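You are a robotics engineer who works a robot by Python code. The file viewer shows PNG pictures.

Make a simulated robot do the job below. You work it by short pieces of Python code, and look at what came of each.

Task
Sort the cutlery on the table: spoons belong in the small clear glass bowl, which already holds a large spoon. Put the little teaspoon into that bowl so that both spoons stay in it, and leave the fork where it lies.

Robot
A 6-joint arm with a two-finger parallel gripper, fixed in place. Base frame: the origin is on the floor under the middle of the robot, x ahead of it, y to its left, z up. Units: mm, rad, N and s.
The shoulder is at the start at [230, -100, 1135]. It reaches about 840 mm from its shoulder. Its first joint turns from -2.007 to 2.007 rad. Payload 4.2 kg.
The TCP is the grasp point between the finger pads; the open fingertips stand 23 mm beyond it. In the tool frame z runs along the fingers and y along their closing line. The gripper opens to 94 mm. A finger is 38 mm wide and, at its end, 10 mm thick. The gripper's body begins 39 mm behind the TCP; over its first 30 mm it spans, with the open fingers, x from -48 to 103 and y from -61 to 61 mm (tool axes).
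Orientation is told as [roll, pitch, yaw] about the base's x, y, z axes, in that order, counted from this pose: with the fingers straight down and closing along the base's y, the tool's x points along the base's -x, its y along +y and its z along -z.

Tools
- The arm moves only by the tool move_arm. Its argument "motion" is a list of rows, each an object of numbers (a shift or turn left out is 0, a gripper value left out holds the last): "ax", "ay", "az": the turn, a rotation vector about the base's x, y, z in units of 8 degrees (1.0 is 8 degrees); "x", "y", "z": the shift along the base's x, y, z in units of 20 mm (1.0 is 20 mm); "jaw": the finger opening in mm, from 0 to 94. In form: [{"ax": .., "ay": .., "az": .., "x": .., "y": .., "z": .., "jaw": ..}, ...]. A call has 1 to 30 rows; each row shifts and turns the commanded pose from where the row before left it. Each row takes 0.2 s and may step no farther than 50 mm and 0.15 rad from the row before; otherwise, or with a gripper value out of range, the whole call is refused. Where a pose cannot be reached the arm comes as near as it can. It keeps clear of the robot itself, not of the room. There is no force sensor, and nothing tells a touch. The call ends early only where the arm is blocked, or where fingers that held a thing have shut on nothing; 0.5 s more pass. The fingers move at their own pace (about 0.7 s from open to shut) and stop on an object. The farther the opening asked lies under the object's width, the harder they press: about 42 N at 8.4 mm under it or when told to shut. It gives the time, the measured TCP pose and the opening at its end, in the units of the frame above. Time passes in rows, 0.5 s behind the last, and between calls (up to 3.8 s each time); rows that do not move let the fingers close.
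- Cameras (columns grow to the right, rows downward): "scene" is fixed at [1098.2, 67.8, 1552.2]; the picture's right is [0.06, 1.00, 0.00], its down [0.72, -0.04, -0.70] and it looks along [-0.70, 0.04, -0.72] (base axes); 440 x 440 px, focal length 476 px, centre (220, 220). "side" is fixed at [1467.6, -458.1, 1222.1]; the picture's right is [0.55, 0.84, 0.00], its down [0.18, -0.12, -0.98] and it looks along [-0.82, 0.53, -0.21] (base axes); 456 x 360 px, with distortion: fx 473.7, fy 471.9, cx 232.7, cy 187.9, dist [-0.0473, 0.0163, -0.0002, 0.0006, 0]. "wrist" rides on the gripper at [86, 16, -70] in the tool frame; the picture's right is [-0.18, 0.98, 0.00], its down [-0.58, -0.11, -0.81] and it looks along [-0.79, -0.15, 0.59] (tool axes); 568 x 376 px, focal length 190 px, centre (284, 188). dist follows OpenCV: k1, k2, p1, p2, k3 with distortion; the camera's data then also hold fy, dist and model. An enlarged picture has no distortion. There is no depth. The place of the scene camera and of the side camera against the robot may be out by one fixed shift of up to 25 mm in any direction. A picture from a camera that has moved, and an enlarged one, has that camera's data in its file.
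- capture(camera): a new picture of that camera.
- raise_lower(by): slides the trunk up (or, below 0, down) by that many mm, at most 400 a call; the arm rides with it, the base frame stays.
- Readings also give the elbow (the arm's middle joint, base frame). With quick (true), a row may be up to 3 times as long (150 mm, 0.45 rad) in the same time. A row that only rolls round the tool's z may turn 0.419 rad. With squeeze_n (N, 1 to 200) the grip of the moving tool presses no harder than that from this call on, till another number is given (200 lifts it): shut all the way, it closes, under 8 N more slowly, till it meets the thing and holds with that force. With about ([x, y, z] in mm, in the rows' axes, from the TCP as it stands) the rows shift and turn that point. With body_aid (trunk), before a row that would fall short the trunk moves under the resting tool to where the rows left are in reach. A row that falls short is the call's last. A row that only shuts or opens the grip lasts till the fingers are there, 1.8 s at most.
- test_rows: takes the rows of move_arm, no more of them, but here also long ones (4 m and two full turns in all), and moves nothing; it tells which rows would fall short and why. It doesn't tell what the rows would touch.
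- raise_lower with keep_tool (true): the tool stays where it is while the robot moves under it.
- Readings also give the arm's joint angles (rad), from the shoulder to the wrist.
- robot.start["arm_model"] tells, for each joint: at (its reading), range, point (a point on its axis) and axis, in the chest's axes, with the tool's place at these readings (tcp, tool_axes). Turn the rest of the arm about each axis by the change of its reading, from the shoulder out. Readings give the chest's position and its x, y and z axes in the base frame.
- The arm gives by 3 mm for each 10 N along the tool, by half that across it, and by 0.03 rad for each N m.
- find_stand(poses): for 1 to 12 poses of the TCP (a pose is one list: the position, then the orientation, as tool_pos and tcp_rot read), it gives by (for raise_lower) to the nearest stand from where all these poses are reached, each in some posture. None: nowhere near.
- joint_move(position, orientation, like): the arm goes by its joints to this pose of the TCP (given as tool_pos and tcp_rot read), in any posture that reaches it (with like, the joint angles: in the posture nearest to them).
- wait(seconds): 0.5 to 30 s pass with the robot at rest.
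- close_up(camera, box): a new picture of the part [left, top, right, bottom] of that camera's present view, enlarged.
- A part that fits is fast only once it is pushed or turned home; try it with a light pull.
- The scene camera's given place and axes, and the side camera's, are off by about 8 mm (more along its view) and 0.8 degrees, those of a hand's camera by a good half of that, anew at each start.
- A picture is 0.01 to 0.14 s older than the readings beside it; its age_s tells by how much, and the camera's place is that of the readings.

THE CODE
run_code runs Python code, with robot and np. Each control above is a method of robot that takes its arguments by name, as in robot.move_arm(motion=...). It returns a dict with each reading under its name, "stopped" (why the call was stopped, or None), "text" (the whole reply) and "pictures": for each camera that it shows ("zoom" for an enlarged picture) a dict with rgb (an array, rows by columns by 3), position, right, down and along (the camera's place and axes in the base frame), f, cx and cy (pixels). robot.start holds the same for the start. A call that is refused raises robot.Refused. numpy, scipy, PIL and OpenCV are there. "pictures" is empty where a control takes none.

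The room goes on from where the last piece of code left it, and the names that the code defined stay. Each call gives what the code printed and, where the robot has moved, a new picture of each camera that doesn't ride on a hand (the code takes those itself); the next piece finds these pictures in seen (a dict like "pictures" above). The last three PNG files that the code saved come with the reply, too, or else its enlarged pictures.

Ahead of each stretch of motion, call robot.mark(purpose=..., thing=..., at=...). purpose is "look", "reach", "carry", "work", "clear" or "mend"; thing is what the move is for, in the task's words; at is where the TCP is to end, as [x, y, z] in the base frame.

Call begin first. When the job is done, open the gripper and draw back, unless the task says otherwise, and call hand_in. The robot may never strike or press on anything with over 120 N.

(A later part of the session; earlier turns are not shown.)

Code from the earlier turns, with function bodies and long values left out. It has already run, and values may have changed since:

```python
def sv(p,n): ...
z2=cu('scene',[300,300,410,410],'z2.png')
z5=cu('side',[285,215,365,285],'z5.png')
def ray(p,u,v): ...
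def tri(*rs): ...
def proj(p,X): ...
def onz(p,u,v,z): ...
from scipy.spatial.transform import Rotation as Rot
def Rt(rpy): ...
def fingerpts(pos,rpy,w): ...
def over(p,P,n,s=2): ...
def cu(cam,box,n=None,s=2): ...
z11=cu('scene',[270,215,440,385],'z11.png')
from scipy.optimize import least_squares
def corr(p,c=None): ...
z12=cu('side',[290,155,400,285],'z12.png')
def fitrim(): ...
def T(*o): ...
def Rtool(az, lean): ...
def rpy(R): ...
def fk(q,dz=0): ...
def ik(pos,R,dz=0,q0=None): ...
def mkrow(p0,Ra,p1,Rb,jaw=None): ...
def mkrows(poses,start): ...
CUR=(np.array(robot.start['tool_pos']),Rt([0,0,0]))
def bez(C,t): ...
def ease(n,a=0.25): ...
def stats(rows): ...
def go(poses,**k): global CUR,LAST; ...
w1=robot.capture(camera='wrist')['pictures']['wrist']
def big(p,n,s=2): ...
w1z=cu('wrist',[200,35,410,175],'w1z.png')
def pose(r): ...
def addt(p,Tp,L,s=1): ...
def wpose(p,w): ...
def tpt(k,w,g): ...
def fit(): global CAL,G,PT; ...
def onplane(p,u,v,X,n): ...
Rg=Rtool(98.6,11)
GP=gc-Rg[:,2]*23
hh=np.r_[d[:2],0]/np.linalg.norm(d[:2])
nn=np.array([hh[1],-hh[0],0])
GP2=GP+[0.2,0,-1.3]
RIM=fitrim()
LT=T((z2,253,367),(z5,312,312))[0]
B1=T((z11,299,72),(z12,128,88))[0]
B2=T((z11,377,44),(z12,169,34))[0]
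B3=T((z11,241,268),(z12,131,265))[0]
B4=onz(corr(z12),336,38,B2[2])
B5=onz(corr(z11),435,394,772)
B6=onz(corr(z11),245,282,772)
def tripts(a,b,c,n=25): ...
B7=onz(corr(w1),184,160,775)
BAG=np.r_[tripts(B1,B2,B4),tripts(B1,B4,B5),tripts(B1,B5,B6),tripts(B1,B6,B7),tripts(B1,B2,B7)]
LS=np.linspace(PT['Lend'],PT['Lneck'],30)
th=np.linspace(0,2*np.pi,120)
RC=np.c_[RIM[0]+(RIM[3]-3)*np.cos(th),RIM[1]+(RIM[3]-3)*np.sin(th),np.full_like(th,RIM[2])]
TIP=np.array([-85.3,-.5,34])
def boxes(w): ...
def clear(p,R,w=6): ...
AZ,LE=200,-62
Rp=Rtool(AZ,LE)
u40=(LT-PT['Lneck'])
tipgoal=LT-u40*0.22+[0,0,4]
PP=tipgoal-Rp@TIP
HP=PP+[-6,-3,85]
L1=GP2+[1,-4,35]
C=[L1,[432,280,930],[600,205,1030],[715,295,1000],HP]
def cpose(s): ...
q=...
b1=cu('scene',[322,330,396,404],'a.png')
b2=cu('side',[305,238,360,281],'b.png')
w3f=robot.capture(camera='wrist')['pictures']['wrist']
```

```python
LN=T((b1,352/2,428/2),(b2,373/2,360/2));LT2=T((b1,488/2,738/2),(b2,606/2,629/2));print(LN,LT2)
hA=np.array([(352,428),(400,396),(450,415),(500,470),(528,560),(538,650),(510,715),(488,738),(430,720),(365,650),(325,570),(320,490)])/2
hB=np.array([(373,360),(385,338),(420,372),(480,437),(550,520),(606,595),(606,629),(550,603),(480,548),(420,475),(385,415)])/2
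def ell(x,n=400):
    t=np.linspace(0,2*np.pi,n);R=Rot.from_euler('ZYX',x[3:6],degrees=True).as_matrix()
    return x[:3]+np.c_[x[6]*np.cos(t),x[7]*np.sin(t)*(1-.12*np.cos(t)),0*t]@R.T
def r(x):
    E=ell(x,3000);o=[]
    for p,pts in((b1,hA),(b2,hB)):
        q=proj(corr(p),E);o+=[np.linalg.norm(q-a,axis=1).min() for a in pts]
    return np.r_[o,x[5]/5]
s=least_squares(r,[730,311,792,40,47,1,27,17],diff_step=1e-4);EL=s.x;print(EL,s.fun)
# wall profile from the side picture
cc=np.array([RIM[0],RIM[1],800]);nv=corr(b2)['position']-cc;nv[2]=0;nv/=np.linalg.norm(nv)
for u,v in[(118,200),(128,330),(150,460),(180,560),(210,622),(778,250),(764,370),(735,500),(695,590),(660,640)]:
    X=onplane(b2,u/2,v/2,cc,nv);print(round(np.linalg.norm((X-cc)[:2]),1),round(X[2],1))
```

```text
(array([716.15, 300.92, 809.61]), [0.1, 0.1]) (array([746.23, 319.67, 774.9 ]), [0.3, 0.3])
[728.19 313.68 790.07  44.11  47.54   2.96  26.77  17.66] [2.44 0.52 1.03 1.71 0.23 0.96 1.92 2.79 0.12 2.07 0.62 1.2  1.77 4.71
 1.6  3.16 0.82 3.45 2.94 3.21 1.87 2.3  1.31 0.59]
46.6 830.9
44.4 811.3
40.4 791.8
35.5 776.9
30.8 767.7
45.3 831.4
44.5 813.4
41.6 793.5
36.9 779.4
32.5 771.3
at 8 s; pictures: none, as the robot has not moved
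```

```python
from scipy.spatial import cKDTree
from scipy.ndimage import map_coordinates
def headcloud(a,b,dep,nr=14,nt=80):
    out=[]
    for rr in np.linspace(0,1,nr):
        t=np.linspace(0,2*np.pi,max(1,int(nt*rr)),endpoint=False)
        out.append(np.c_[a*rr*np.cos(t),b*rr*np.sin(t)*(1-.12*rr*np.cos(t)),np.full_like(t,-dep*(1-rr**2.5))])
    return np.concatenate(out)
def build():
    global SDF,GO,LTREE,PTREE
    RL=Rot.from_euler('ZYX',EL[3:6],degrees=True).as_matrix()
    LH=EL[:3]+(headcloud(26,16.7,7)+[0,0,-1])@RL.T
    hl=np.concatenate([np.linspace(LN[0]+RL[:,1]*k*1.5,PT['Lend']+RL[:,1]*k*4.5,120) for k in(-1,0,1)])
    LTREE=cKDTree(np.r_[LH,hl])
    prof=np.array([(0,767),(22,767),(29.5,770),(34.3,778),(39.3,792),(42.8,812),(44.6,831),(45.3,838.3)])
    PTREE=cKDTree(np.concatenate([np.linspace(a,b,60) for a,b in zip(prof[:-1],prof[1:])]))
build()
def dB(X): return PTREE.query(np.c_[np.hypot(X[:,0]-RIM[0],X[:,1]-RIM[1]),X[:,2]])[0]-1.7
def dL(X): return LTREE.query(X)[0]-1.1
# teaspoon in the tool frame
hc=headcloud(24,13.5,6.5,5,22);ex=np.array([-46.8,0,12.5]);ex/=np.linalg.norm(ex);ez=np.array([-ex[2],0,ex[0]])
TH=np.array([-62,0,27.7])+np.outer(hc[:,0],ex)+np.outer(hc[:,1],[0,1,0])+np.outer(hc[:,2],ez)
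xs=np.linspace(-38,54,47);TN=np.c_[xs,0*xs,np.interp(xs,[-38,-27,-17,0,25,36,46,55],[22.5,20,19,19,20.3,20,18.2,14.8])]
TS=np.r_[TH,TN]
def boxpts(a,b,st=5):
    g=np.stack(np.meshgrid(*[np.linspace(i,j,max(2,int((j-i)/st)+1)) for i,j in zip(a,b)]),-1).reshape(-1,3)
    return g[((g==np.array(a))|(g==np.array(b))).any(1)]
FP=boxpts([-19,-20,-39],[19,20,23],3);BP=np.r_[boxpts([-28,-52,-92],[28,52,-39]),boxpts([-50,-16,-82],[-26,16,-42])]
def Rplace(az,le,ro): return Rtool(az,le)@Rot.from_euler('x',ro,degrees=True).as_matrix()
COM=np.array([-25,0,25.])
cands={}
for az,ro in((292,0),(300,0),(305,10),(305,-10),(315,15),(315,-15)):
  for le in(-42,-48):
    R=Rplace(az,le,ro);best=None
    for tx in np.arange(728,756,2.):
      for ty in np.arange(278,312,2.):
        if np.hypot(tx-RIM[0],ty-RIM[1])>32: continue
        for tz in np.arange(776,804,2.):
            if best and tz>best[0][2]: break
            p=np.array([tx,ty,tz])-R@TIP;X=p+TS@R.T
            c=min(dB(X).min(),dL(X).min())-1
            if c<2.5: continue
            f=dB(p+FP@R.T).min()
            if f<3: continue
            if best is None or tz<best[0][2] or c>best[1]: best=(np.array([tx,ty,tz]),c,f,p)
            break
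    if best is None: print(az,ro,le,None);continue
    p=best[3];q,e=ik(p,R);cands[az,ro,le]=(p,R)
    print(az,ro,le,best[0],round(best[1],1),round(best[2],1),'body',dL(p+BP@R.T).min().round(),dB(p+BP@R.T).min().round(),q,round(e,1))
```

```text
292 0 -42 [748. 288. 790.] 3.3 5.9 body 33.0 31.0 [-0.42  1.6   0.4  -1.04  0.71  2.5 ] 13.8
292 0 -48 [738. 310. 788.] 5.2 4.7 body 30.0 25.0 [-0.42  1.63  0.39 -1.09  0.61  2.54] 17.3
300 0 -42 [750. 292. 788.] 3.1 4.9 body 36.0 29.0 [-0.43  1.59  0.42 -1.07  0.74  2.41] 26.6
300 0 -48 [750. 294. 786.] 2.7 6.2 body 39.0 26.0 [-0.39  1.61  0.41 -1.14  0.66  2.44] 32.8
305 10 -42 [750. 292. 788.] 3.6 3.8 body 53.0 30.0 [-0.44  1.56  0.46 -1.1   0.83  2.35] 62.1
305 10 -48 [750. 294. 784.] 2.7 4.7 body 56.0 27.0 [-0.4   1.59  0.45 -1.17  0.76  2.38] 69.6
305 -10 -42 [750. 306. 788.] 3.6 3.0 body 24.0 26.0 [-0.44  1.61  0.39 -1.04  0.68  2.35] 8.1
305 -10 -48 [748. 310. 786.] 4.0 4.9 body 24.0 21.0 [-0.41  1.63  0.39 -1.11  0.6   2.38] 14.9
315 15 -42 [750. 290. 786.] 2.7 6.8 body 63.0 28.0 [-0.46  1.53  0.52 -1.09  0.95  2.19] 86.1
315 15 -48 [750. 296. 784.] 2.8 6.2 body 67.0 27.0 [-0.43  1.55  0.51 -1.17  0.88  2.23] 97.3
315 -15 -42 [752. 308. 786.] 2.8 3.2 body 21.0 21.0 [-0.43  1.62  0.4  -1.08  0.68  2.23] 10.0
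315 -15 -48 [750. 310. 786.] 3.8 7.1 body 25.0 19.0 [-0.4   1.63  0.4  -1.16  0.61  2.28] 18.7
at 8 s; pictures: none, as the robot has not moved
```

```python
import time
def grid():
    global GO,SDF,GR
    GO=np.array([RIM[0]-90,RIM[1]-90,755]);st=1.25
    g=np.stack(np.meshgrid(np.arange(145),np.arange(145),np.arange(112),indexing='ij'),-1).reshape(-1,3)*st+GO
    db=PTREE.query(np.c_[np.hypot(g[:,0]-RIM[0],g[:,1]-RIM[1]),g[:,2]],distance_upper_bound=12)[0]-1.7
    dl=LTREE.query(g,distance_upper_bound=12)[0]-1.3
    SDF=np.minimum(np.minimum(db,dl),10).reshape(145,145,112).astype(np.float32)
    GR=np.stack(np.gradient(SDF,st)+[SDF] if isinstance(np.gradient(SDF[:3,:3,:3]),list) else list(np.gradient(SDF,st))+[SDF],-1)
def sd(X):
    u=(X-GO)/1.25;i=np.clip(np.rint(u).astype(int),0,[144,144,111]);g=GR[i[...,0],i[...,1],i[...,2]]
    return g[...,3]+((np.clip(u-i,-.5,.5))*1.25*g[...,:3]).sum(-1),g[...,:3]
t=time.time();grid();print(time.time()-t)
cands=[]
for az,ro in((270,0),(278,0),(285,0),(285,-10),(293,-10),(295,-18),(303,-18)):
  for le in(-42,-50):
    R=Rplace(az,le,ro);h=np.array([np.cos(np.radians(az)),np.sin(np.radians(az))]);n=np.array([-h[1],h[0]])
    for a,b in((24,0),(22,10),(18,17),(10,20),(20,-12)):
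        txy=RIM[:2]+a*h+b*n
        for tz in np.arange(776,815,1.):
            p=np.r_[txy,tz]-R@TIP
            if sd(p+TS@R.T)[0].min()>3.5 and sd(p+FP@R.T)[0].min()>3: break
        else: continue
        q,e=ik(p,R,0,[-.5,1.3,1,-.8,.5,2.4])
        if e<.1 and q[2]>.58:
            cands.append((az,ro,le,a,b,p,R));print(len(cands)-1,az,ro,le,a,b,np.r_[txy,tz],'body',dL(p+BP@R.T).min().round(),q)
```

```text
0.8871345520019531
0 270 0 -42 24 0 [723.63 283.03 812.  ] body 38.0 [-0.47  1.26  1.09 -0.68  0.32  2.42]
1 270 0 -42 22 10 [733.63 285.03 801.  ] body 35.0 [-0.46  1.32  0.99 -0.69  0.35  2.44]
2 270 0 -42 18 17 [740.63 289.03 798.  ] body 38.0 [-0.46  1.36  0.91 -0.7   0.38  2.47]
3 270 0 -42 10 20 [743.63 297.03 795.  ] body 41.0 [-0.47  1.39  0.84 -0.71  0.41  2.5 ]
4 270 0 -50 24 0 [723.63 283.03 810.  ] body 29.0 [-0.41  1.28  1.14 -0.8   0.2   2.37]
5 270 0 -50 22 10 [733.63 285.03 799.  ] body 27.0 [-0.41  1.33  1.05 -0.81  0.23  2.39]
6 270 0 -50 18 17 [740.63 289.03 797.  ] body 30.0 [-0.41  1.36  0.97 -0.81  0.25  2.42]
7 270 0 -50 10 20 [743.63 297.03 795.  ] body 34.0 [-0.42  1.39  0.91 -0.81  0.27  2.45]
8 278 0 -42 24 0 [726.97 283.26 806.  ] body 32.0 [-0.45  1.34  0.94 -0.78  0.44  2.38]
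9 278 0 -42 22 10 [736.59 286.63 800.  ] body 34.0 [-0.45  1.4   0.83 -0.81  0.49  2.43]
10 278 0 -42 18 17 [742.97 291.57 797.  ] body 37.0 [-0.45  1.45  0.71 -0.83  0.53  2.48]
11 278 0 -42 10 20 [744.82 299.91 793.  ] body 39.0 [-0.46  1.51  0.6  -0.85  0.56  2.53]
12 278 0 -50 24 0 [726.97 283.26 804.  ] body 25.0 [-0.39  1.36  0.96 -0.91  0.34  2.36]
13 278 0 -50 22 10 [736.59 286.63 798.  ] body 27.0 [-0.39  1.42  0.84 -0.93  0.38  2.41]
14 278 0 -50 18 17 [742.97 291.57 796.  ] body 31.0 [-0.39  1.47  0.74 -0.94  0.41  2.46]
15 278 0 -50 10 20 [744.82 299.91 793.  ] body 33.0 [-0.4   1.52  0.64 -0.96  0.44  2.51]
16 285 0 -42 24 0 [729.84 283.85 803.  ] body 30.0 [-0.44  1.42  0.76 -0.9   0.57  2.4 ]
17 285 0 -50 24 0 [729.84 283.85 800.  ] body 24.0 [-0.38  1.48  0.72 -1.04  0.49  2.43]
18 285 -10 -42 24 0 [729.84 283.85 807.  ] body 23.0 [-0.47  1.25  1.15 -0.68  0.27  2.2 ]
19 285 -10 -42 22 10 [738.98 288.37 800.  ] body 24.0 [-0.47  1.3   1.06 -0.69  0.3   2.22]
20 285 -10 -42 18 17 [744.7  294.04 797.  ] body 27.0 [-0.47  1.33  0.99 -0.7   0.33  2.25]
21 285 -10 -42 10 20 [745.53 302.55 791.  ] body 28.0 [-0.49  1.36  0.94 -0.69  0.34  2.27]
22 285 -10 -50 24 0 [729.84 283.85 803.  ] body 15.0 [-0.41  1.29  1.14 -0.83  0.2   2.19]
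23 285 -10 -50 22 10 [738.98 288.37 798.  ] body 18.0 [-0.41  1.34  1.05 -0.83  0.23  2.22]
24 285 -10 -50 18 17 [744.7  294.04 796.  ] body 22.0 [-0.41  1.37  0.98 -0.84  0.25  2.26]
25 285 -10 -50 10 20 [745.53 302.55 791.  ] body 22.0 [-0.43  1.4   0.93 -0.83  0.26  2.28]
26 293 -10 -42 24 0 [733.   284.94 802.  ] body 18.0 [-0.45  1.32  1.02 -0.78  0.39  2.15]
27 293 -10 -42 22 10 [741.43 290.69 799.  ] body 23.0 [-0.45  1.36  0.92 -0.8   0.43  2.19]
28 293 -10 -42 18 17 [746.31 297.1  795.  ] body 25.0 [-0.46  1.41  0.84 -0.81  0.46  2.23]
29 293 -10 -42 10 20 [745.94 305.64 789.  ] body 24.0 [-0.47  1.44  0.78 -0.81  0.47  2.26]
30 293 -10 -50 24 0 [733.   284.94 799.  ] body 15.0 [-0.39  1.38  0.96 -0.94  0.35  2.19]
31 293 -10 -50 22 10 [741.43 290.69 797.  ] body 20.0 [-0.39  1.43  0.85 -0.95  0.38  2.24]
32 293 -10 -50 18 17 [746.31 297.1  794.  ] body 23.0 [-0.4   1.47  0.75 -0.97  0.41  2.29]
33 293 -10 -50 10 20 [745.94 305.64 789.  ] body 21.0 [-0.41  1.51  0.68 -0.97  0.42  2.33]
34 295 -18 -42 24 0 [733.77 285.28 805.  ] body 12.0 [-0.47  1.24  1.22 -0.69  0.2   2.04]
35 295 -18 -42 22 10 [741.99 291.32 801.  ] body 15.0 [-0.47  1.27  1.14 -0.7   0.22  2.06]
36 295 -18 -42 18 17 [746.64 297.9  795.  ] body 16.0 [-0.47  1.31  1.08 -0.7   0.24  2.09]
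37 295 -18 -42 10 20 [745.98 306.42 789.  ] body 17.0 [-0.49  1.34  1.04 -0.69  0.25  2.1 ]
38 295 -18 -50 24 0 [733.77 285.28 800.  ] body 6.0 [-0.4   1.3   1.17 -0.85  0.16  2.06]
39 295 -18 -50 22 10 [741.99 291.32 799.  ] body 12.0 [-0.4   1.33  1.09 -0.85  0.19  2.09]
40 295 -18 -50 18 17 [746.64 297.9  794.  ] body 13.0 [-0.41  1.36  1.03 -0.85  0.21  2.12]
41 295 -18 -50 10 20 [745.98 306.42 789.  ] body 13.0 [-0.43  1.38  0.99 -0.84  0.21  2.14]
42 303 -18 -42 24 0 [736.7 286.9 802. ] body 9.0 [-0.44  1.29  1.1  -0.79  0.32  1.99]
43 303 -18 -42 22 10 [743.99 294.02 799.  ] body 14.0 [-0.45  1.33  1.02 -0.8   0.35  2.02]
44 303 -18 -42 18 17 [747.69 301.19 793.  ] body 14.0 [-0.45  1.37  0.94 -0.8   0.37  2.05]
45 303 -18 -42 10 20 [745.85 309.54 789.  ] body 14.0 [-0.47  1.39  0.91 -0.8   0.37  2.07]
46 303 -18 -50 24 0 [736.7 286.9 800. ] body 13.0 [-0.38  1.37  1.   -0.95  0.32  2.06]
47 303 -18 -50 22 10 [743.99 294.02 798.  ] body 16.0 [-0.38  1.41  0.91 -0.96  0.34  2.11]
48 303 -18 -50 18 17 [747.69 301.19 792.  ] body 15.0 [-0.39  1.46  0.82 -0.97  0.36  2.14]
49 303 -18 -50 10 20 [745.85 309.54 786.  ] body 11.0 [-0.41  1.48  0.78 -0.97  0.36  2.16]
at 8 s; pictures: none, as the robot has not moved
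```

```python
def simulate(ps,Rs,mus,Tend=0.9,dt=2e-4):
    pts=np.r_[TH,TN[::2]+np.outer(np.interp(xs[::2],[-38,54],[.5,3.5]),[0,1,0]),TN[1::2]-np.outer(np.interp(xs[1::2],[-38,54],[.5,3.5]),[0,1,0])]
    m=np.r_[np.full(len(TH),.52/len(TH)),np.interp(pts[len(TH):,0],[-38,54],[.5,1.5])*.48/len(TN)];m/=m.sum()
    c=m@pts;B=pts-c;I=np.einsum('i,ij,ij',m,B,B)*np.eye(3)-np.einsum('i,ij,ik->jk',m,B,B)+np.eye(3)*10;Ii=np.linalg.inv(I)
    R=np.array(Rs);x=np.array(ps)+R@c;v=np.zeros_like(x);w=np.zeros_like(x);N=len(x);mus=np.array(mus)
    for it in range(int(Tend/dt)):
        r=B@R.transpose(0,2,1);d,n=sd(x[:,None]+r);i,j=np.nonzero(d<1)
        rr=r[i,j];nn_=n[i,j];nn_=nn_/(np.linalg.norm(nn_,axis=1,keepdims=True)+1e-6);u=v[i]+np.cross(w[i],rr);un=(u*nn_).sum(1);ut=u-un[:,None]*nn_
        fn=np.maximum(0,3e4*(1-d[i,j])*(1-un/40))
        f=fn[:,None]*(nn_-mus[i,None]*ut/(np.linalg.norm(ut,axis=1,keepdims=True)+3))
        F=np.zeros((N,3));M=np.zeros((N,3));np.add.at(F,i,f);np.add.at(M,i,np.cross(rr,f));F[:,2]-=9810
        v+=dt*(F-v);w+=dt*(np.einsum('nij,nj->ni',R,np.einsum('nji,nj->ni',R,M)@Ii)-4*w)
        x+=dt*v;R=Rot.from_rotvec(w*dt).as_matrix()@R
    return x,x+R@(TIP-c),x+R@(TN[-1]-c)
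sel=[i for i,c in enumerate(cands) if c[0] in(278,285,293) and c[2]==-42]+[32,36]
items=[(cands[i][5],cands[i][6]) for i in sel]+[(PP,Rp)]
mus=[.15,.4,.8]
t=time.time()
X,Tt,He=simulate([a for a,b in items for m in mus],[b for a,b in items for m in mus],[m for a in items for m in mus],Tend=.8)
print(time.time()-t)
for k,i in enumerate(sel+[-1]):
    print(i,cands[i][:5] if i>=0 else 'V',' | '.join('com r%3.0f z%4.0f tip %s end %s'%(np.linalg.norm(X[j,:2]-RIM[:2]),X[j,2],Tt[j].round().astype(int),He[j].round().astype(int)) for j in range(3*k,3*k+3)))
```

```text
1.821122169494629
8 (278, 0, -42, 24, 0) com r 20 z 822 tip [744 279 785] end [706 386 869] | com r 19 z 823 tip [741 276 789] end [707 388 866] | com r 29 z 821 tip [751 303 774] end [697 377 880]
9 (278, 0, -42, 22, 10) com r 25 z 821 tip [746 284 779] end [719 386 872] | com r 24 z 821 tip [745 283 779] end [720 385 873] | com r 24 z 821 tip [746 283 781] end [719 387 871]
10 (278, 0, -42, 18, 17) com r 29 z 820 tip [748 293 774] end [723 382 880] | com r 29 z 821 tip [748 293 774] end [726 381 880] | com r 36 z 825 tip [749 297 779] end [729 392 882]
11 (278, 0, -42, 10, 20) com r 38 z 823 tip [748 312 771] end [720 385 888] | com r 38 z 824 tip [748 308 774] end [719 389 885] | com r 41 z 826 tip [749 315 773] end [731 384 894]
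16 (285, 0, -42, 24, 0) com r 20 z 821 tip [748 284 782] end [698 382 870] | com r 20 z 822 tip [747 283 785] end [697 384 868] | com r 25 z 820 tip [752 296 777] end [691 377 874]
18 (285, -10, -42, 24, 0) com r 17 z 822 tip [745 278 788] end [690 383 865] | com r 17 z 823 tip [742 275 791] end [693 386 863] | com r 29 z 820 tip [751 307 773] end [687 373 880]
19 (285, -10, -42, 22, 10) com r 25 z 820 tip [750 291 777] end [704 380 875] | com r 25 z 820 tip [750 292 777] end [704 382 874] | com r 29 z 821 tip [751 298 777] end [701 384 876]
20 (285, -10, -42, 18, 17) com r 23 z 818 tip [746 295 771] end [701 376 877] | com r 29 z 821 tip [750 294 779] end [708 388 874] | com r 32 z 823 tip [751 297 779] end [714 389 879]
21 (285, -10, -42, 10, 20) com r 26 z 818 tip [744 324 772] end [648 321 874] | com r 40 z 826 tip [749 315 776] end [708 388 889] | com r 39 z 829 tip [746 302 786] end [717 400 883]
26 (293, -10, -42, 24, 0) com r 21 z 819 tip [753 294 779] end [676 369 869] | com r 19 z 821 tip [750 285 785] end [684 379 866] | com r 25 z 820 tip [753 303 776] end [678 369 875]
27 (293, -10, -42, 22, 10) com r 24 z 820 tip [751 294 777] end [693 378 873] | com r 24 z 820 tip [751 292 778] end [696 379 873] | com r 25 z 820 tip [752 296 777] end [692 378 874]
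28 (293, -10, -42, 18, 17) com r 22 z 817 tip [753 308 775] end [658 346 871] | com r 29 z 821 tip [751 297 777] end [703 385 875] | com r 32 z 822 tip [751 303 777] end [700 384 879]
29 (293, -10, -42, 10, 20) com r 26 z 818 tip [744 324 772] end [648 320 875] | com r 38 z 824 tip [749 317 774] end [693 381 886] | com r 39 z 825 tip [749 316 775] end [704 386 889]
32 (293, -10, -50, 18, 17) com r 26 z 819 tip [752 306 773] end [676 366 876] | com r 29 z 821 tip [751 297 777] end [702 385 876] | com r 30 z 821 tip [751 299 775] end [703 382 878]
36 (295, -18, -42, 18, 17) com r 34 z 822 tip [750 310 775] end [689 382 880] | com r 35 z 823 tip [752 308 778] end [695 386 880] | com r 37 z 824 tip [752 309 779] end [694 388 881]
-1 V com r 22 z 817 tip [732 335 773] end [750 239 875] | com r 42 z 828 tip [736 325 774] end [803 306 896] | com r 44 z 830 tip [734 319 776] end [799 341 898]
at 8 s; pictures: none, as the robot has not moved
```

```python
AZ,RO,LE=-74,-6,-43
Rp=Rplace(AZ,LE,RO);PP=np.array([738,287,799.])-Rp@TIP
print(PP,ik(PP,Rp,0,[-.5,1.3,1,-.8,.5,2.4]),sd(PP+TS@Rp.T)[0].min(),sd(PP+FP@Rp.T)[0].min(),clear(PP,Rp,20))
HP=PP+[-5,8,68]
C=[L1,[428,290,930],[560,190,1020],[715,310,1075],HP]
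def sm(t): t=np.clip(t,0,1);return t*t*(3-2*t)
def cpose(s):
    return (bez(C,s),Rplace(98.6+(AZ-98.6)*s,11+(LE-11)*(0.35*s+0.65*sm(s/0.95)),RO*s))
q=np.array([-1.1,1.1,1.75,-.1,.1,-.6])
carry=[cpose(s) for s in ease(30,.18)]
for p,R in carry:
    q,e=ik(p,R,0,q);print(p.round(),(p+R@TIP).round(),q,round(e),clear(p,R))
rows=mkrows(carry,(L1,Rg));stats(rows)
print(robot.test_rows(motion=mkrows([(L1,Rg)]+carry[2:]+[(PP,Rp)],CUR))['text'])
```

```text
[724.23 323.92 881.94] (array([-0.45,  1.36,  0.93, -0.79,  0.42,  2.28]), np.float64(3.032007718966388e-12)) 3.284268475314918 10.0 {'bag': ('fing', 90), 'LS': ('head', 4), 'rim': ('fing', 18)}
[422. 328. 825.] [410. 418. 808.] [-1.09  1.02  1.83 -0.11  0.13 -0.6 ] 0 {'bag': ('body', 91), 'LS': ('wrist', 180), 'rim': ('body', 202)}
[423. 326. 830.] [414. 416. 812.] [-1.09  1.01  1.84 -0.1   0.14 -0.56] 0 {'bag': ('body', 91), 'LS': ('wrist', 181), 'rim': ('body', 203)}
[424. 323. 838.] [420. 413. 819.] [-1.09  0.99  1.86 -0.09  0.14 -0.51] 0 {'bag': ('body', 91), 'LS': ('body', 183), 'rim': ('body', 205)}
[426. 318. 849.] [429. 408. 829.] [-1.09  0.95  1.88 -0.08  0.16 -0.43] 0 {'bag': ('body', 91), 'LS': ('body', 182), 'rim': ('body', 207)}
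[431. 312. 862.] [443. 400. 841.] [-1.08  0.91  1.9  -0.06  0.2  -0.34] 0 {'bag': ('wrist', 91), 'LS': ('body', 179), 'rim': ('body', 206)}
[438. 304. 879.] [460. 390. 855.] [-1.07  0.87  1.91 -0.04  0.25 -0.23] 0 {'bag': ('head', 82), 'LS': ('body', 176), 'rim': ('body', 202)}
[447. 296. 894.] [479. 377. 867.] [-1.05  0.83  1.91 -0.03  0.32 -0.13] 0 {'bag': ('head', 65), 'LS': ('body', 168), 'rim': ('head', 197)}
[458. 288. 910.] [499. 364. 879.] [-1.02  0.8   1.9  -0.03  0.4  -0.04] 0 {'bag': ('head', 51), 'LS': ('body', 158), 'rim': ('head', 177)}
[471. 281. 924.] [520. 351. 890.] [-0.99  0.78  1.87 -0.03  0.49  0.06] 0 {'bag': ('head', 44), 'LS': ('body', 150), 'rim': ('head', 158)}
[484. 275. 938.] [541. 337. 900.] [-0.95  0.77  1.83 -0.04  0.59  0.15] 0 {'bag': ('head', 41), 'LS': ('head', 134), 'rim': ('head', 141)}
[500. 270. 951.] [561. 323. 909.] [-0.91  0.76  1.78 -0.07  0.69  0.25] 0 {'bag': ('head', 38), 'LS': ('head', 111), 'rim': ('head', 127)}
[515. 266. 964.] [581. 310. 918.] [-0.86  0.76  1.72 -0.11  0.78  0.35] 0 {'bag': ('head', 43), 'LS': ('head', 91), 'rim': ('head', 117)}
[532. 264. 975.] [601. 299. 925.] [-0.81  0.78  1.65 -0.17  0.88  0.48] 0 {'bag': ('head', 57), 'LS': ('head', 73), 'rim': ('head', 110)}
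[549. 262. 985.] [619. 288. 931.] [-0.75  0.8   1.57 -0.26  0.97  0.62] 0 {'bag': ('body', 74), 'LS': ('head', 61), 'rim': ('head', 107)}
[567. 263. 995.] [636. 279. 937.] [-0.7   0.84  1.48 -0.38  1.05  0.8 ] 0 {'bag': ('body', 77), 'LS': ('head', 54), 'rim': ('head', 105)}
[ 585.  264. 1002.] [652. 272. 941.] [-0.64  0.88  1.37 -0.54  1.11  1.02] 0 {'bag': ('body', 86), 'LS': ('head', 52), 'rim': ('head', 103)}
[ 602.  267. 1009.] [667. 267. 944.] [-0.58  0.95  1.23 -0.76  1.16  1.3 ] 0 {'bag': ('body', 93), 'LS': ('head', 55), 'rim': ('head', 103)}
[ 620.  271. 1013.] [681. 264. 945.] [-0.53  1.06  1.02 -1.08  1.19  1.68] 0 {'bag': ('fing', 93), 'LS': ('head', 59), 'rim': ('head', 103)}
[ 636.  276. 1016.] [693. 262. 945.] [-0.49  1.18  0.79 -1.36  1.17  2.06] 5 {'bag': ('fing', 92), 'LS': ('head', 64), 'rim': ('head', 103)}
[ 652.  283. 1017.] [704. 263. 944.] [-0.46  1.21  0.73 -1.38  1.1   2.19] 11 {'bag': ('fing', 93), 'LS': ('head', 68), 'rim': ('head', 101)}
[ 667.  290. 1016.] [713. 266. 941.] [-0.44  1.24  0.67 -1.38  1.03  2.29] 14 {'bag': ('fing', 95), 'LS': ('head', 71), 'rim': ('head', 97)}
[ 680.  297. 1013.] [721. 270. 935.] [-0.43  1.28  0.62 -1.37  0.96  2.38] 14 {'bag': ('fing', 100), 'LS': ('head', 73), 'rim': ('head', 92)}
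[ 692.  305. 1007.] [727. 275. 928.] [-0.42  1.31  0.57 -1.34  0.9   2.46] 12 {'bag': ('fing', 103), 'LS': ('head', 73), 'rim': ('head', 84)}
[702. 312. 999.] [732. 280. 919.] [-0.42  1.35  0.53 -1.29  0.85  2.53] 7 {'bag': ('fing', 104), 'LS': ('head', 70), 'rim': ('head', 75)}
[710. 319. 988.] [735. 285. 906.] [-0.42  1.38  0.49 -1.24  0.8   2.59] 1 {'bag': ('fing', 106), 'LS': ('head', 64), 'rim': ('head', 65)}
[715. 325. 976.] [736. 289. 894.] [-0.43  1.27  0.79 -1.01  0.67  2.4 ] 0 {'bag': ('fing', 106), 'LS': ('head', 57), 'rim': ('head', 55)}
[718. 328. 966.] [735. 292. 883.] [-0.44  1.24  0.9  -0.91  0.58  2.36] 0 {'bag': ('fing', 103), 'LS': ('head', 49), 'rim': ('head', 45)}
[719. 330. 957.] [734. 294. 874.] [-0.45  1.22  0.96 -0.85  0.51  2.34] 0 {'bag': ('fing', 101), 'LS': ('head', 43), 'rim': ('head', 38)}
[719. 332. 952.] [733. 295. 869.] [-0.46  1.21  1.   -0.82  0.47  2.34] 0 {'bag': ('fing', 99), 'LS': ('head', 39), 'rim': ('head', 33)}
[719. 332. 950.] [733. 295. 867.] [-0.46  1.21  1.01 -0.81  0.46  2.34] 0 {'bag': ('fing', 99), 'LS': ('head', 37), 'rim': ('head', 32)}
30 20.62282983900613 0.1343302362639748
would fall short: row 18, 19, 20, 21, 22, 23, 24 (row 18: the arm can't take that pose from this posture; short by 11.0 mm and 0.07 rad; another posture of the arm reaches the last pose; with body_aid the robot looks for a place from which the rows are in reach)
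at 8 s; pictures: scene, side
```

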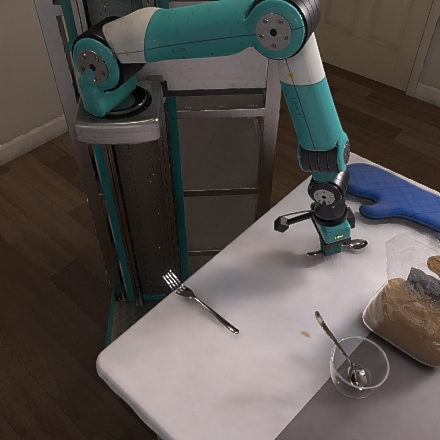

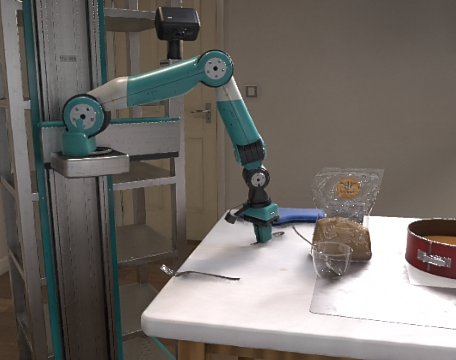

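```python
def swingtwist(R):
    z=R[:,2];a=np.cross([0,0,-1.],z);sw=a/np.linalg.norm(a)*np.arccos(-z[2])
    B=Rot.from_rotvec(-sw).as_matrix()@R
    return sw,np.degrees(np.arctan2(-B[1,0],-B[0,0]))
sw0,a0=swingtwist(Rg);sw1,a1=swingtwist(Rp);print(sw0,a0,sw1,a1)
C=[L1,[424,295,910],[555,185,1000],[715,310,1060],HP]
def cpose(s):
    k=s**1.5
    return (bez(C,s),Rot.from_rotvec(sw0+(sw1-sw0)*k).as_matrix()@Rtool(a0+(a1-a0)*s,0))
q=np.array([-1.1,1.1,1.75,-.1,.1,-.6])
carry=[cpose(s) for s in ease(28,.18)]
for p,R in carry:
    q,e=ik(p,R,0,q);print(p.round(),(p+R@TIP).round(),q,round(e),clear(p,R))
rows=mkrows(carry,(L1,Rg));stats(rows)
print(robot.test_rows(motion=mkrows([(L1,Rg)]+carry+[(PP,Rp)],CUR))['text'])
```

```text
[0.19 0.03 0.  ] 98.6 [0.75 0.1  0.  ] -76.36528911096374
[422. 328. 825.] [410. 418. 808.] [-1.09  1.02  1.83 -0.11  0.13 -0.6 ] 0 {'bag': ('body', 91), 'LS': ('wrist', 180), 'rim': ('body', 202)}
[422. 326. 829.] [414. 416. 812.] [-1.08  1.01  1.84 -0.12  0.13 -0.56] 0 {'bag': ('body', 91), 'LS': ('wrist', 180), 'rim': ('body', 203)}
[424. 323. 837.] [421. 413. 820.] [-1.08  0.99  1.86 -0.12  0.13 -0.5 ] 0 {'bag': ('body', 91), 'LS': ('body', 182), 'rim': ('body', 205)}
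[426. 318. 847.] [431. 408. 831.] [-1.06  0.96  1.89 -0.12  0.13 -0.42] 0 {'bag': ('body', 91), 'LS': ('body', 180), 'rim': ('body', 205)}
[431. 310. 861.] [446. 399. 845.] [-1.04  0.92  1.92 -0.13  0.13 -0.32] 0 {'bag': ('wrist', 90), 'LS': ('body', 178), 'rim': ('body', 201)}
[440. 302. 876.] [465. 388. 860.] [-1.01  0.87  1.96 -0.15  0.14 -0.22] 0 {'bag': ('head', 77), 'LS': ('body', 169), 'rim': ('body', 196)}
[450. 293. 891.] [486. 376. 874.] [-0.97  0.83  1.98 -0.16  0.15 -0.12] 0 {'bag': ('head', 60), 'LS': ('body', 157), 'rim': ('head', 191)}
[462. 285. 905.] [508. 363. 888.] [-0.93  0.79  2.   -0.18  0.16 -0.02] 0 {'bag': ('head', 45), 'LS': ('body', 146), 'rim': ('head', 170)}
[476. 278. 919.] [531. 349. 902.] [-0.88  0.76  2.   -0.21  0.19  0.08] 0 {'bag': ('head', 38), 'LS': ('body', 137), 'rim': ('head', 151)}
[492. 272. 933.] [555. 336. 914.] [-0.83  0.73  2.   -0.23  0.21  0.18] 0 {'bag': ('head', 31), 'LS': ('head', 125), 'rim': ('head', 134)}
[509. 267. 945.] [579. 323. 925.] [-0.78  0.71  1.98 -0.26  0.24  0.28] 0 {'bag': ('head', 31), 'LS': ('head', 103), 'rim': ('head', 121)}
[527. 264. 957.] [602. 311. 934.] [-0.73  0.7   1.95 -0.29  0.28  0.39] 0 {'bag': ('head', 47), 'LS': ('head', 84), 'rim': ('head', 112)}
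[545. 262. 968.] [625. 300. 942.] [-0.69  0.7   1.91 -0.33  0.32  0.5 ] 0 {'bag': ('head', 65), 'LS': ('head', 71), 'rim': ('head', 107)}
[564. 262. 978.] [646. 290. 949.] [-0.65  0.7   1.86 -0.36  0.36  0.62] 0 {'bag': ('head', 76), 'LS': ('head', 65), 'rim': ('head', 106)}
[583. 263. 987.] [667. 282. 953.] [-0.61  0.72  1.8  -0.4   0.39  0.75] 0 {'bag': ('fing', 85), 'LS': ('head', 65), 'rim': ('head', 106)}
[602. 267. 994.] [685. 276. 956.] [-0.58  0.74  1.73 -0.44  0.43  0.89] 0 {'bag': ('fing', 85), 'LS': ('head', 67), 'rim': ('head', 107)}
[ 621.  271. 1000.] [702. 272. 956.] [-0.56  0.77  1.66 -0.48  0.46  1.03] 0 {'bag': ('fing', 86), 'LS': ('head', 71), 'rim': ('head', 107)}
[ 639.  277. 1003.] [717. 270. 955.] [-0.53  0.81  1.58 -0.53  0.48  1.18] 0 {'bag': ('fing', 89), 'LS': ('head', 76), 'rim': ('head', 105)}
[ 656.  284. 1005.] [729. 269. 951.] [-0.51  0.85  1.49 -0.57  0.51  1.34] 0 {'bag': ('fing', 93), 'LS': ('head', 81), 'rim': ('head', 102)}
[ 672.  292. 1004.] [738. 270. 945.] [-0.5   0.9   1.4  -0.62  0.52  1.5 ] 0 {'bag': ('fing', 99), 'LS': ('head', 86), 'rim': ('head', 96)}
[ 686.  300. 1001.] [745. 273. 936.] [-0.49  0.95  1.32 -0.66  0.53  1.67] 0 {'bag': ('fing', 103), 'LS': ('head', 87), 'rim': ('head', 88)}
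[698. 309. 995.] [748. 277. 925.] [-0.48  1.01  1.23 -0.7   0.53  1.83] 0 {'bag': ('fing', 105), 'LS': ('head', 84), 'rim': ('head', 78)}
[707. 317. 986.] [748. 282. 912.] [-0.47  1.07  1.15 -0.74  0.52  1.99] 0 {'bag': ('fing', 107), 'LS': ('head', 75), 'rim': ('head', 66)}
[714. 323. 976.] [745. 287. 897.] [-0.47  1.12  1.09 -0.77  0.51  2.12] 0 {'bag': ('fing', 106), 'LS': ('head', 64), 'rim': ('head', 55)}
[717. 328. 966.] [741. 291. 885.] [-0.46  1.16  1.05 -0.79  0.49  2.22] 0 {'bag': ('fing', 103), 'LS': ('head', 54), 'rim': ('head', 46)}
[719. 330. 957.] [737. 293. 875.] [-0.46  1.19  1.03 -0.8   0.47  2.29] 0 {'bag': ('fing', 101), 'LS': ('head', 45), 'rim': ('head', 38)}
[719. 332. 952.] [734. 295. 869.] [-0.46  1.21  1.01 -0.81  0.46  2.32] 0 {'bag': ('fing', 99), 'LS': ('head', 39), 'rim': ('head', 33)}
[719. 332. 950.] [733. 295. 867.] [-0.46  1.21  1.01 -0.81  0.46  2.34] 0 {'bag': ('fing', 99), 'LS': ('head', 37), 'rim': ('head', 32)}
28 21.746516073396762 0.13727136508685225
every row is in reach
at 8 s; pictures: scene, side
```

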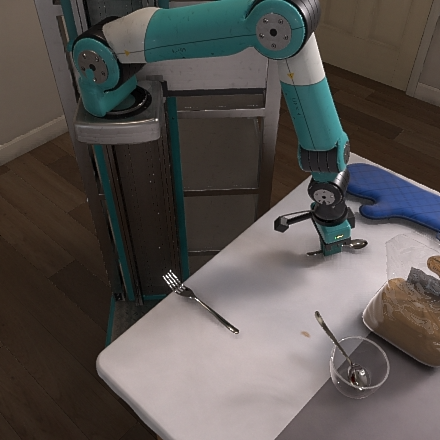

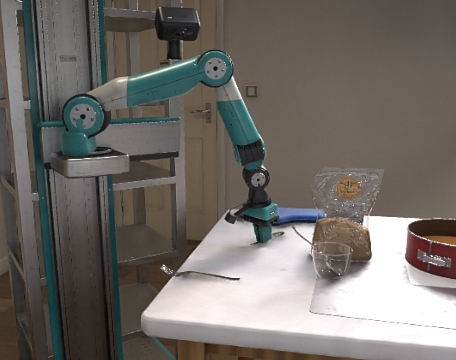

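```python
robot.mark(purpose='carry',thing='little teaspoon',at=PP.tolist())
r4=go([(GP2+(L1-GP2)*s,Rg) for s in(.15,.55,1)])
w4=cu('wrist',[170,10,430,210],'w4.png')
d4=cu('side',[238,202,298,250],'d4.png')
T4=pose(r4);print(2*proj(corr(d4),T4[0]+np.array([TIP,[55,0,14]])@T4[1].T))
```

```text
3 15.858909168035487 0.0
time: 8.7
tool_pos: [421.3, 329.6, 823.3]
tcp_rot: [-0.001, -0.191, 1.719]
gripper_width: 6.0
joint angles: [-1.093, 1.033, 0.0, 1.817, -0.112, 0.134, -0.604]
elbow: [375.7, 182.7, 1282.5]
joints allow a turn about the tool's z of: [3.491, -2.269]
trunk travel left (down, up): [-730.0, 260.0]
chest position: [229.9, 0.2, 1134.4]
chest axes: [[1.0, 0.0, 0.0], [0.0, 1.0, 0.0], [0.0, 0.0, 1.0]]
cmd [422.06 328.73 823.28] [-0.0, -0.192, 1.721]
[[685.59 293.55]
 [178.5  469.61]]
at 9 s; pictures: scene, side, w4.png, d4.png
```

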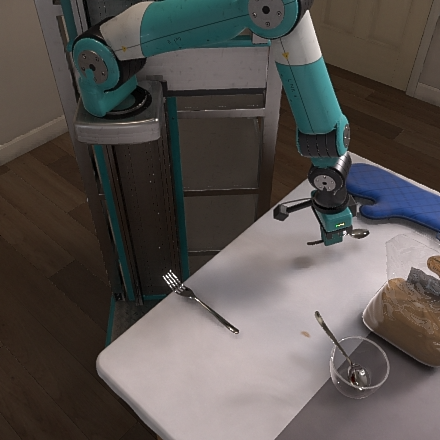

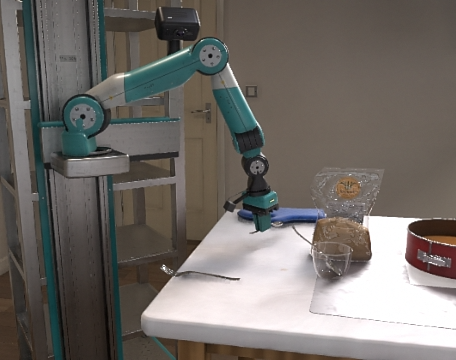

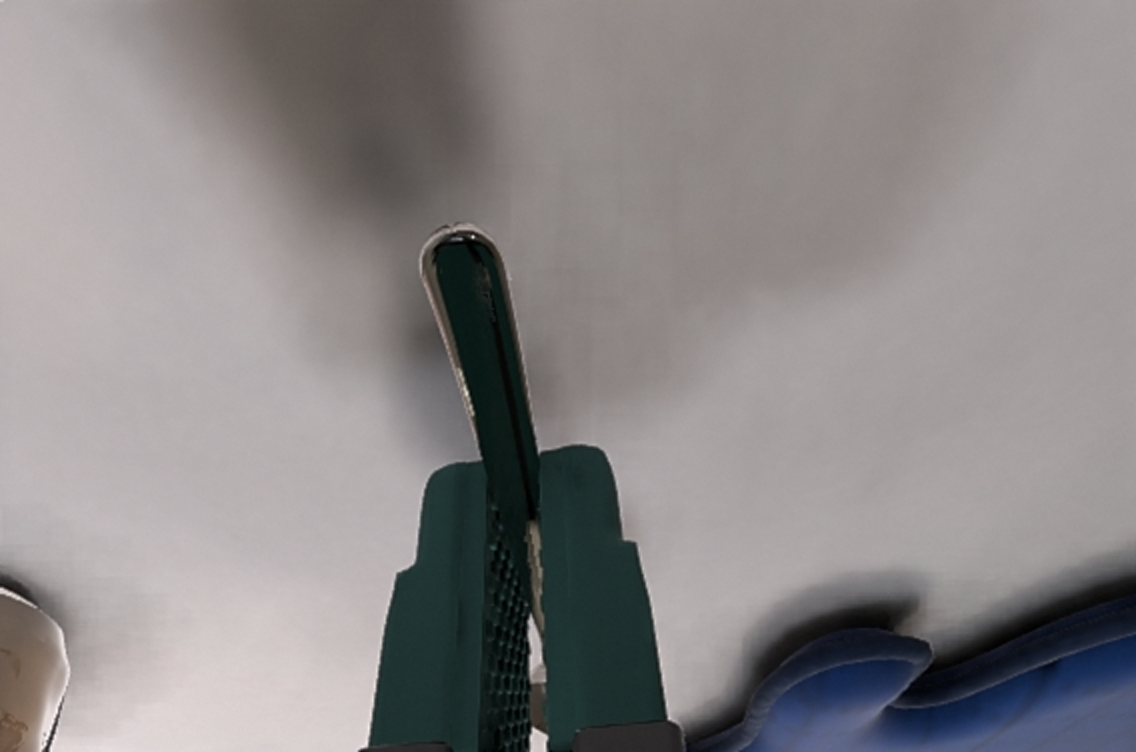

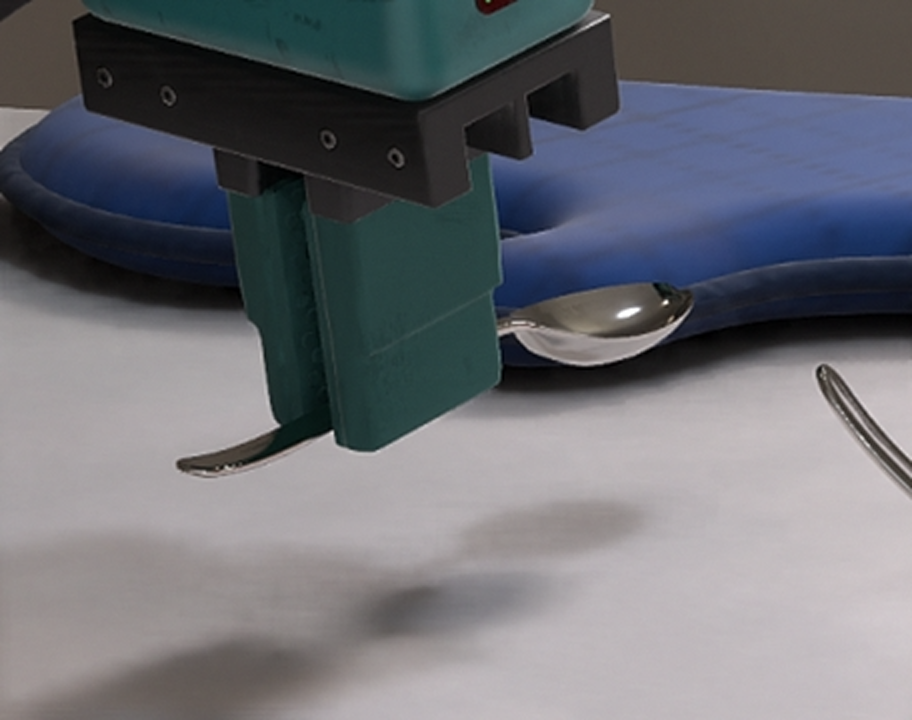

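```python
robot.mark(purpose='carry',thing='little teaspoon',at=PP.tolist())
r5=go(carry)
T5=pose(r5)
w5=cu('wrist',[130,90,430,290],'w5.png')
d5=cu('side',[285,195,380,285],'d5.png')
s5=cu('scene',[305,285,435,415],'s5.png')
for p in(d5,s5,w5):print(2*proj(corr(p),T5[0]+np.array([TIP,[55,0,14]])@T5[1].T))
```

```text
28 21.746516073396762 0.13727136508685225
time: 10.5
tool_pos: [437.6, 305.4, 872.9]
tcp_rot: [0.09, -0.203, 1.284]
gripper_width: 0.0
joint angles: [-1.018, 0.887, 0.0, 1.944, -0.145, 0.138, -0.244]
elbow: [387.6, 150.7, 1329.0]
joints allow a turn about the tool's z of: [3.142, -2.618]
trunk travel left (down, up): [-730.0, 260.0]
chest position: [229.8, 0.2, 1134.4]
chest axes: [[1.0, 0.0, 0.0], [0.0, 1.0, 0.0], [0.0, 0.0, 1.0]]
stopped in row 6: the held thing left the tool; the commanded pose is now the measured one
cmd [719.23 331.92 949.94] [0.105, 0.75, -1.292]
[[ 104.13  123.02]
 [-265.43  176.92]]
[[ 438.61 -344.88]
 [ -44.86 -401.14]]
[[657.69 434.38]
 [537.02 -80.23]]
at 10 s; pictures: scene, side, w5.png, d5.png, s5.png
```

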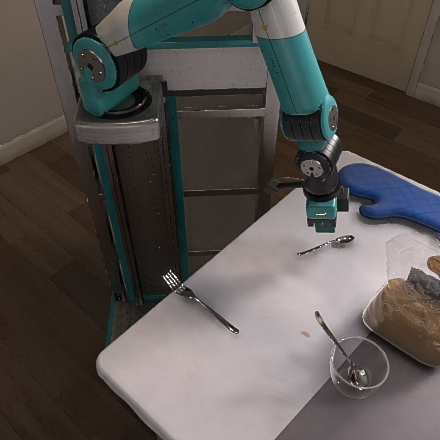

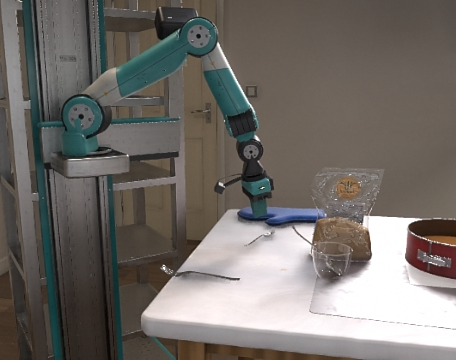

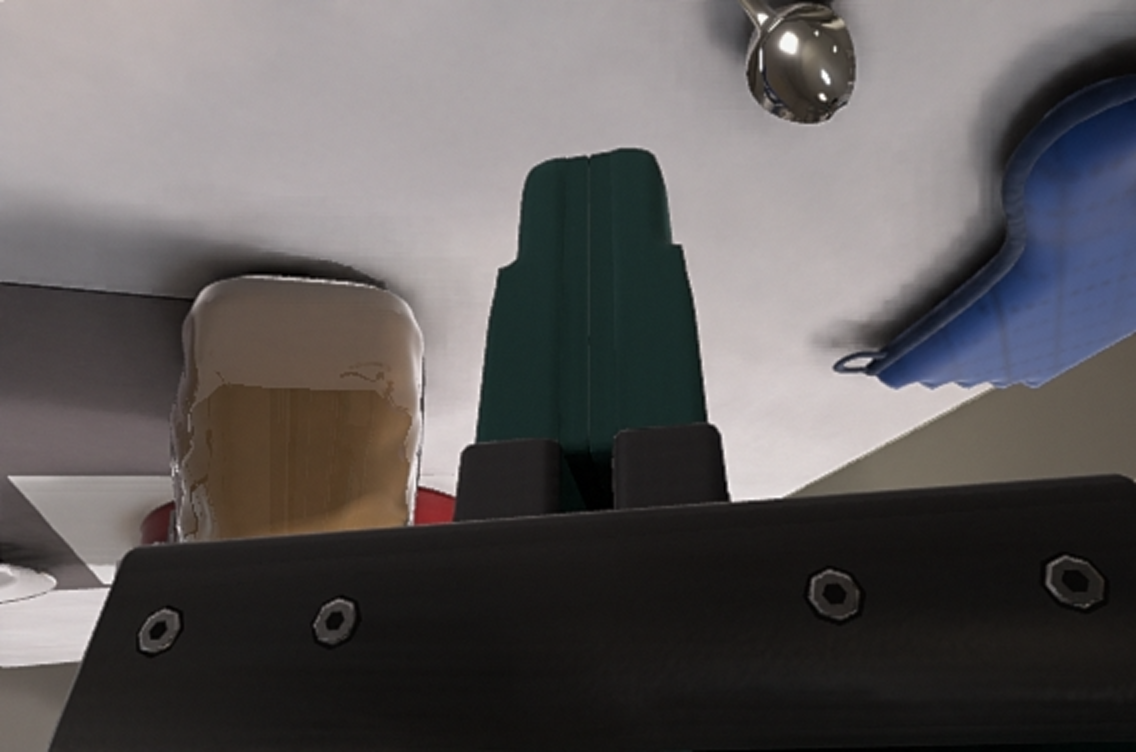

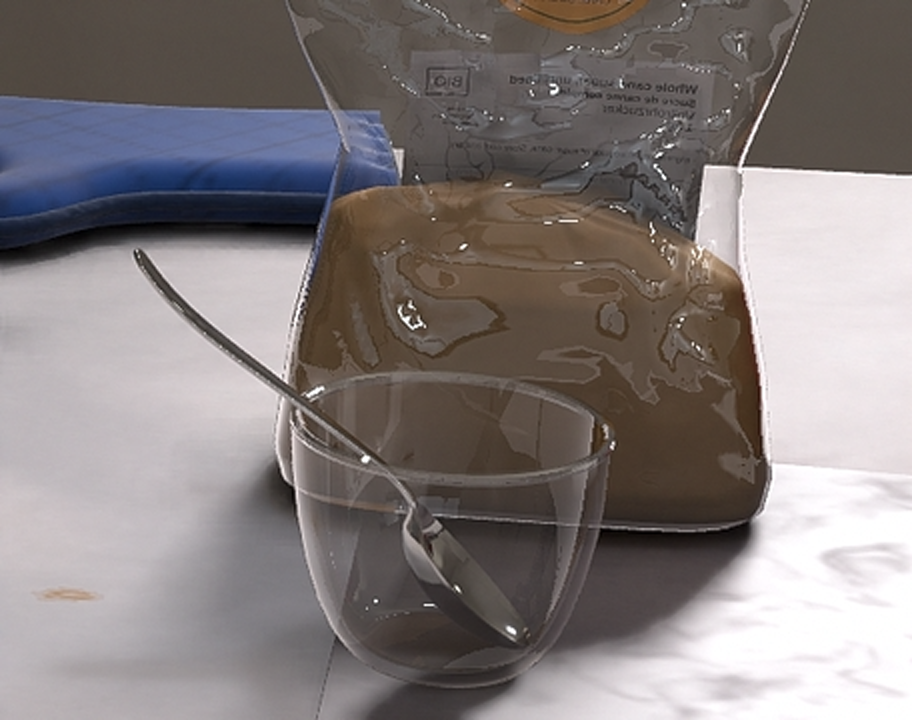

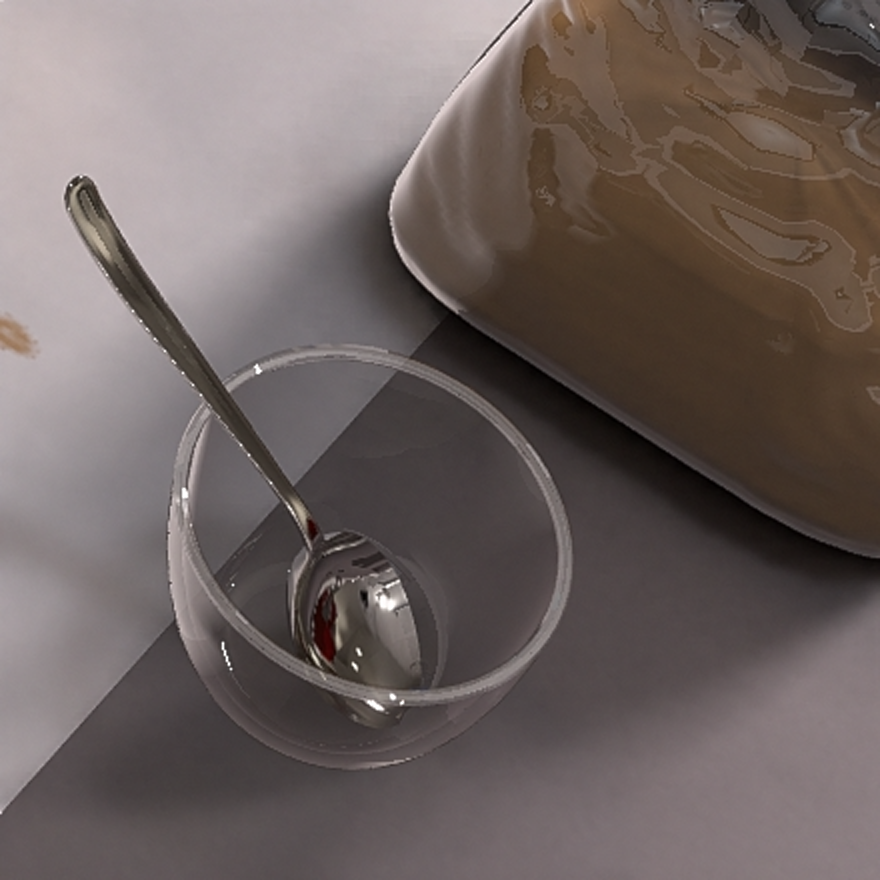

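```python
CUR=(T5[0].copy(),T5[1])
w6=cu('wrist',[190,0,420,152],'w6.png')
d6=cu('side',[232,215,290,261],'d6.png')
s6=cu('scene',[290,208,364,282],'s6.png')
# handle widths from the earlier wrist picture
for (ul,ur,v) in[(433,509,105),(447,517,170),(460,524,235),(474,531,300),(488,536,360),(503,541,425),(516,546,485),(527,553,545),(535,557,580)]:
    X=onplane(w1z,(ul+ur)/4,v/2,PT['hend'],nn);a=onz(corr(w1z),ul/2,v/2,X[2]);b=onz(corr(w1z),ur/2,v/2,X[2])
    best=None
    for s_ in np.arange(0,95,.5):
        Y=PT['hend']+hh*s_;Y[2]=np.interp(s_,[0,9,19,29,43,57,71,81,90],[764.4,762.7,762.7,764.5,767.8,771.1,774,775.3,775.4])
        e=abs(proj(corr(w1z),Y)[1]-v/2)
        if best is None or e<best[0]: best=(e,s_,Y)
    z=best[2][2]-1;a=onz(corr(w1z),ul/2,v/2,z);b=onz(corr(w1z),ur/2,v/2,z);print(best[1],abs((a-b)@nn).round(1))
```

```text
6.0 9.6
14.5 9.4
23.5 9.0
33.0 8.4
42.0 7.5
53.0 6.2
64.5 5.2
77.5 4.8
87.5 4.2
at 10 s; pictures: w6.png, d6.png, s6.png
```

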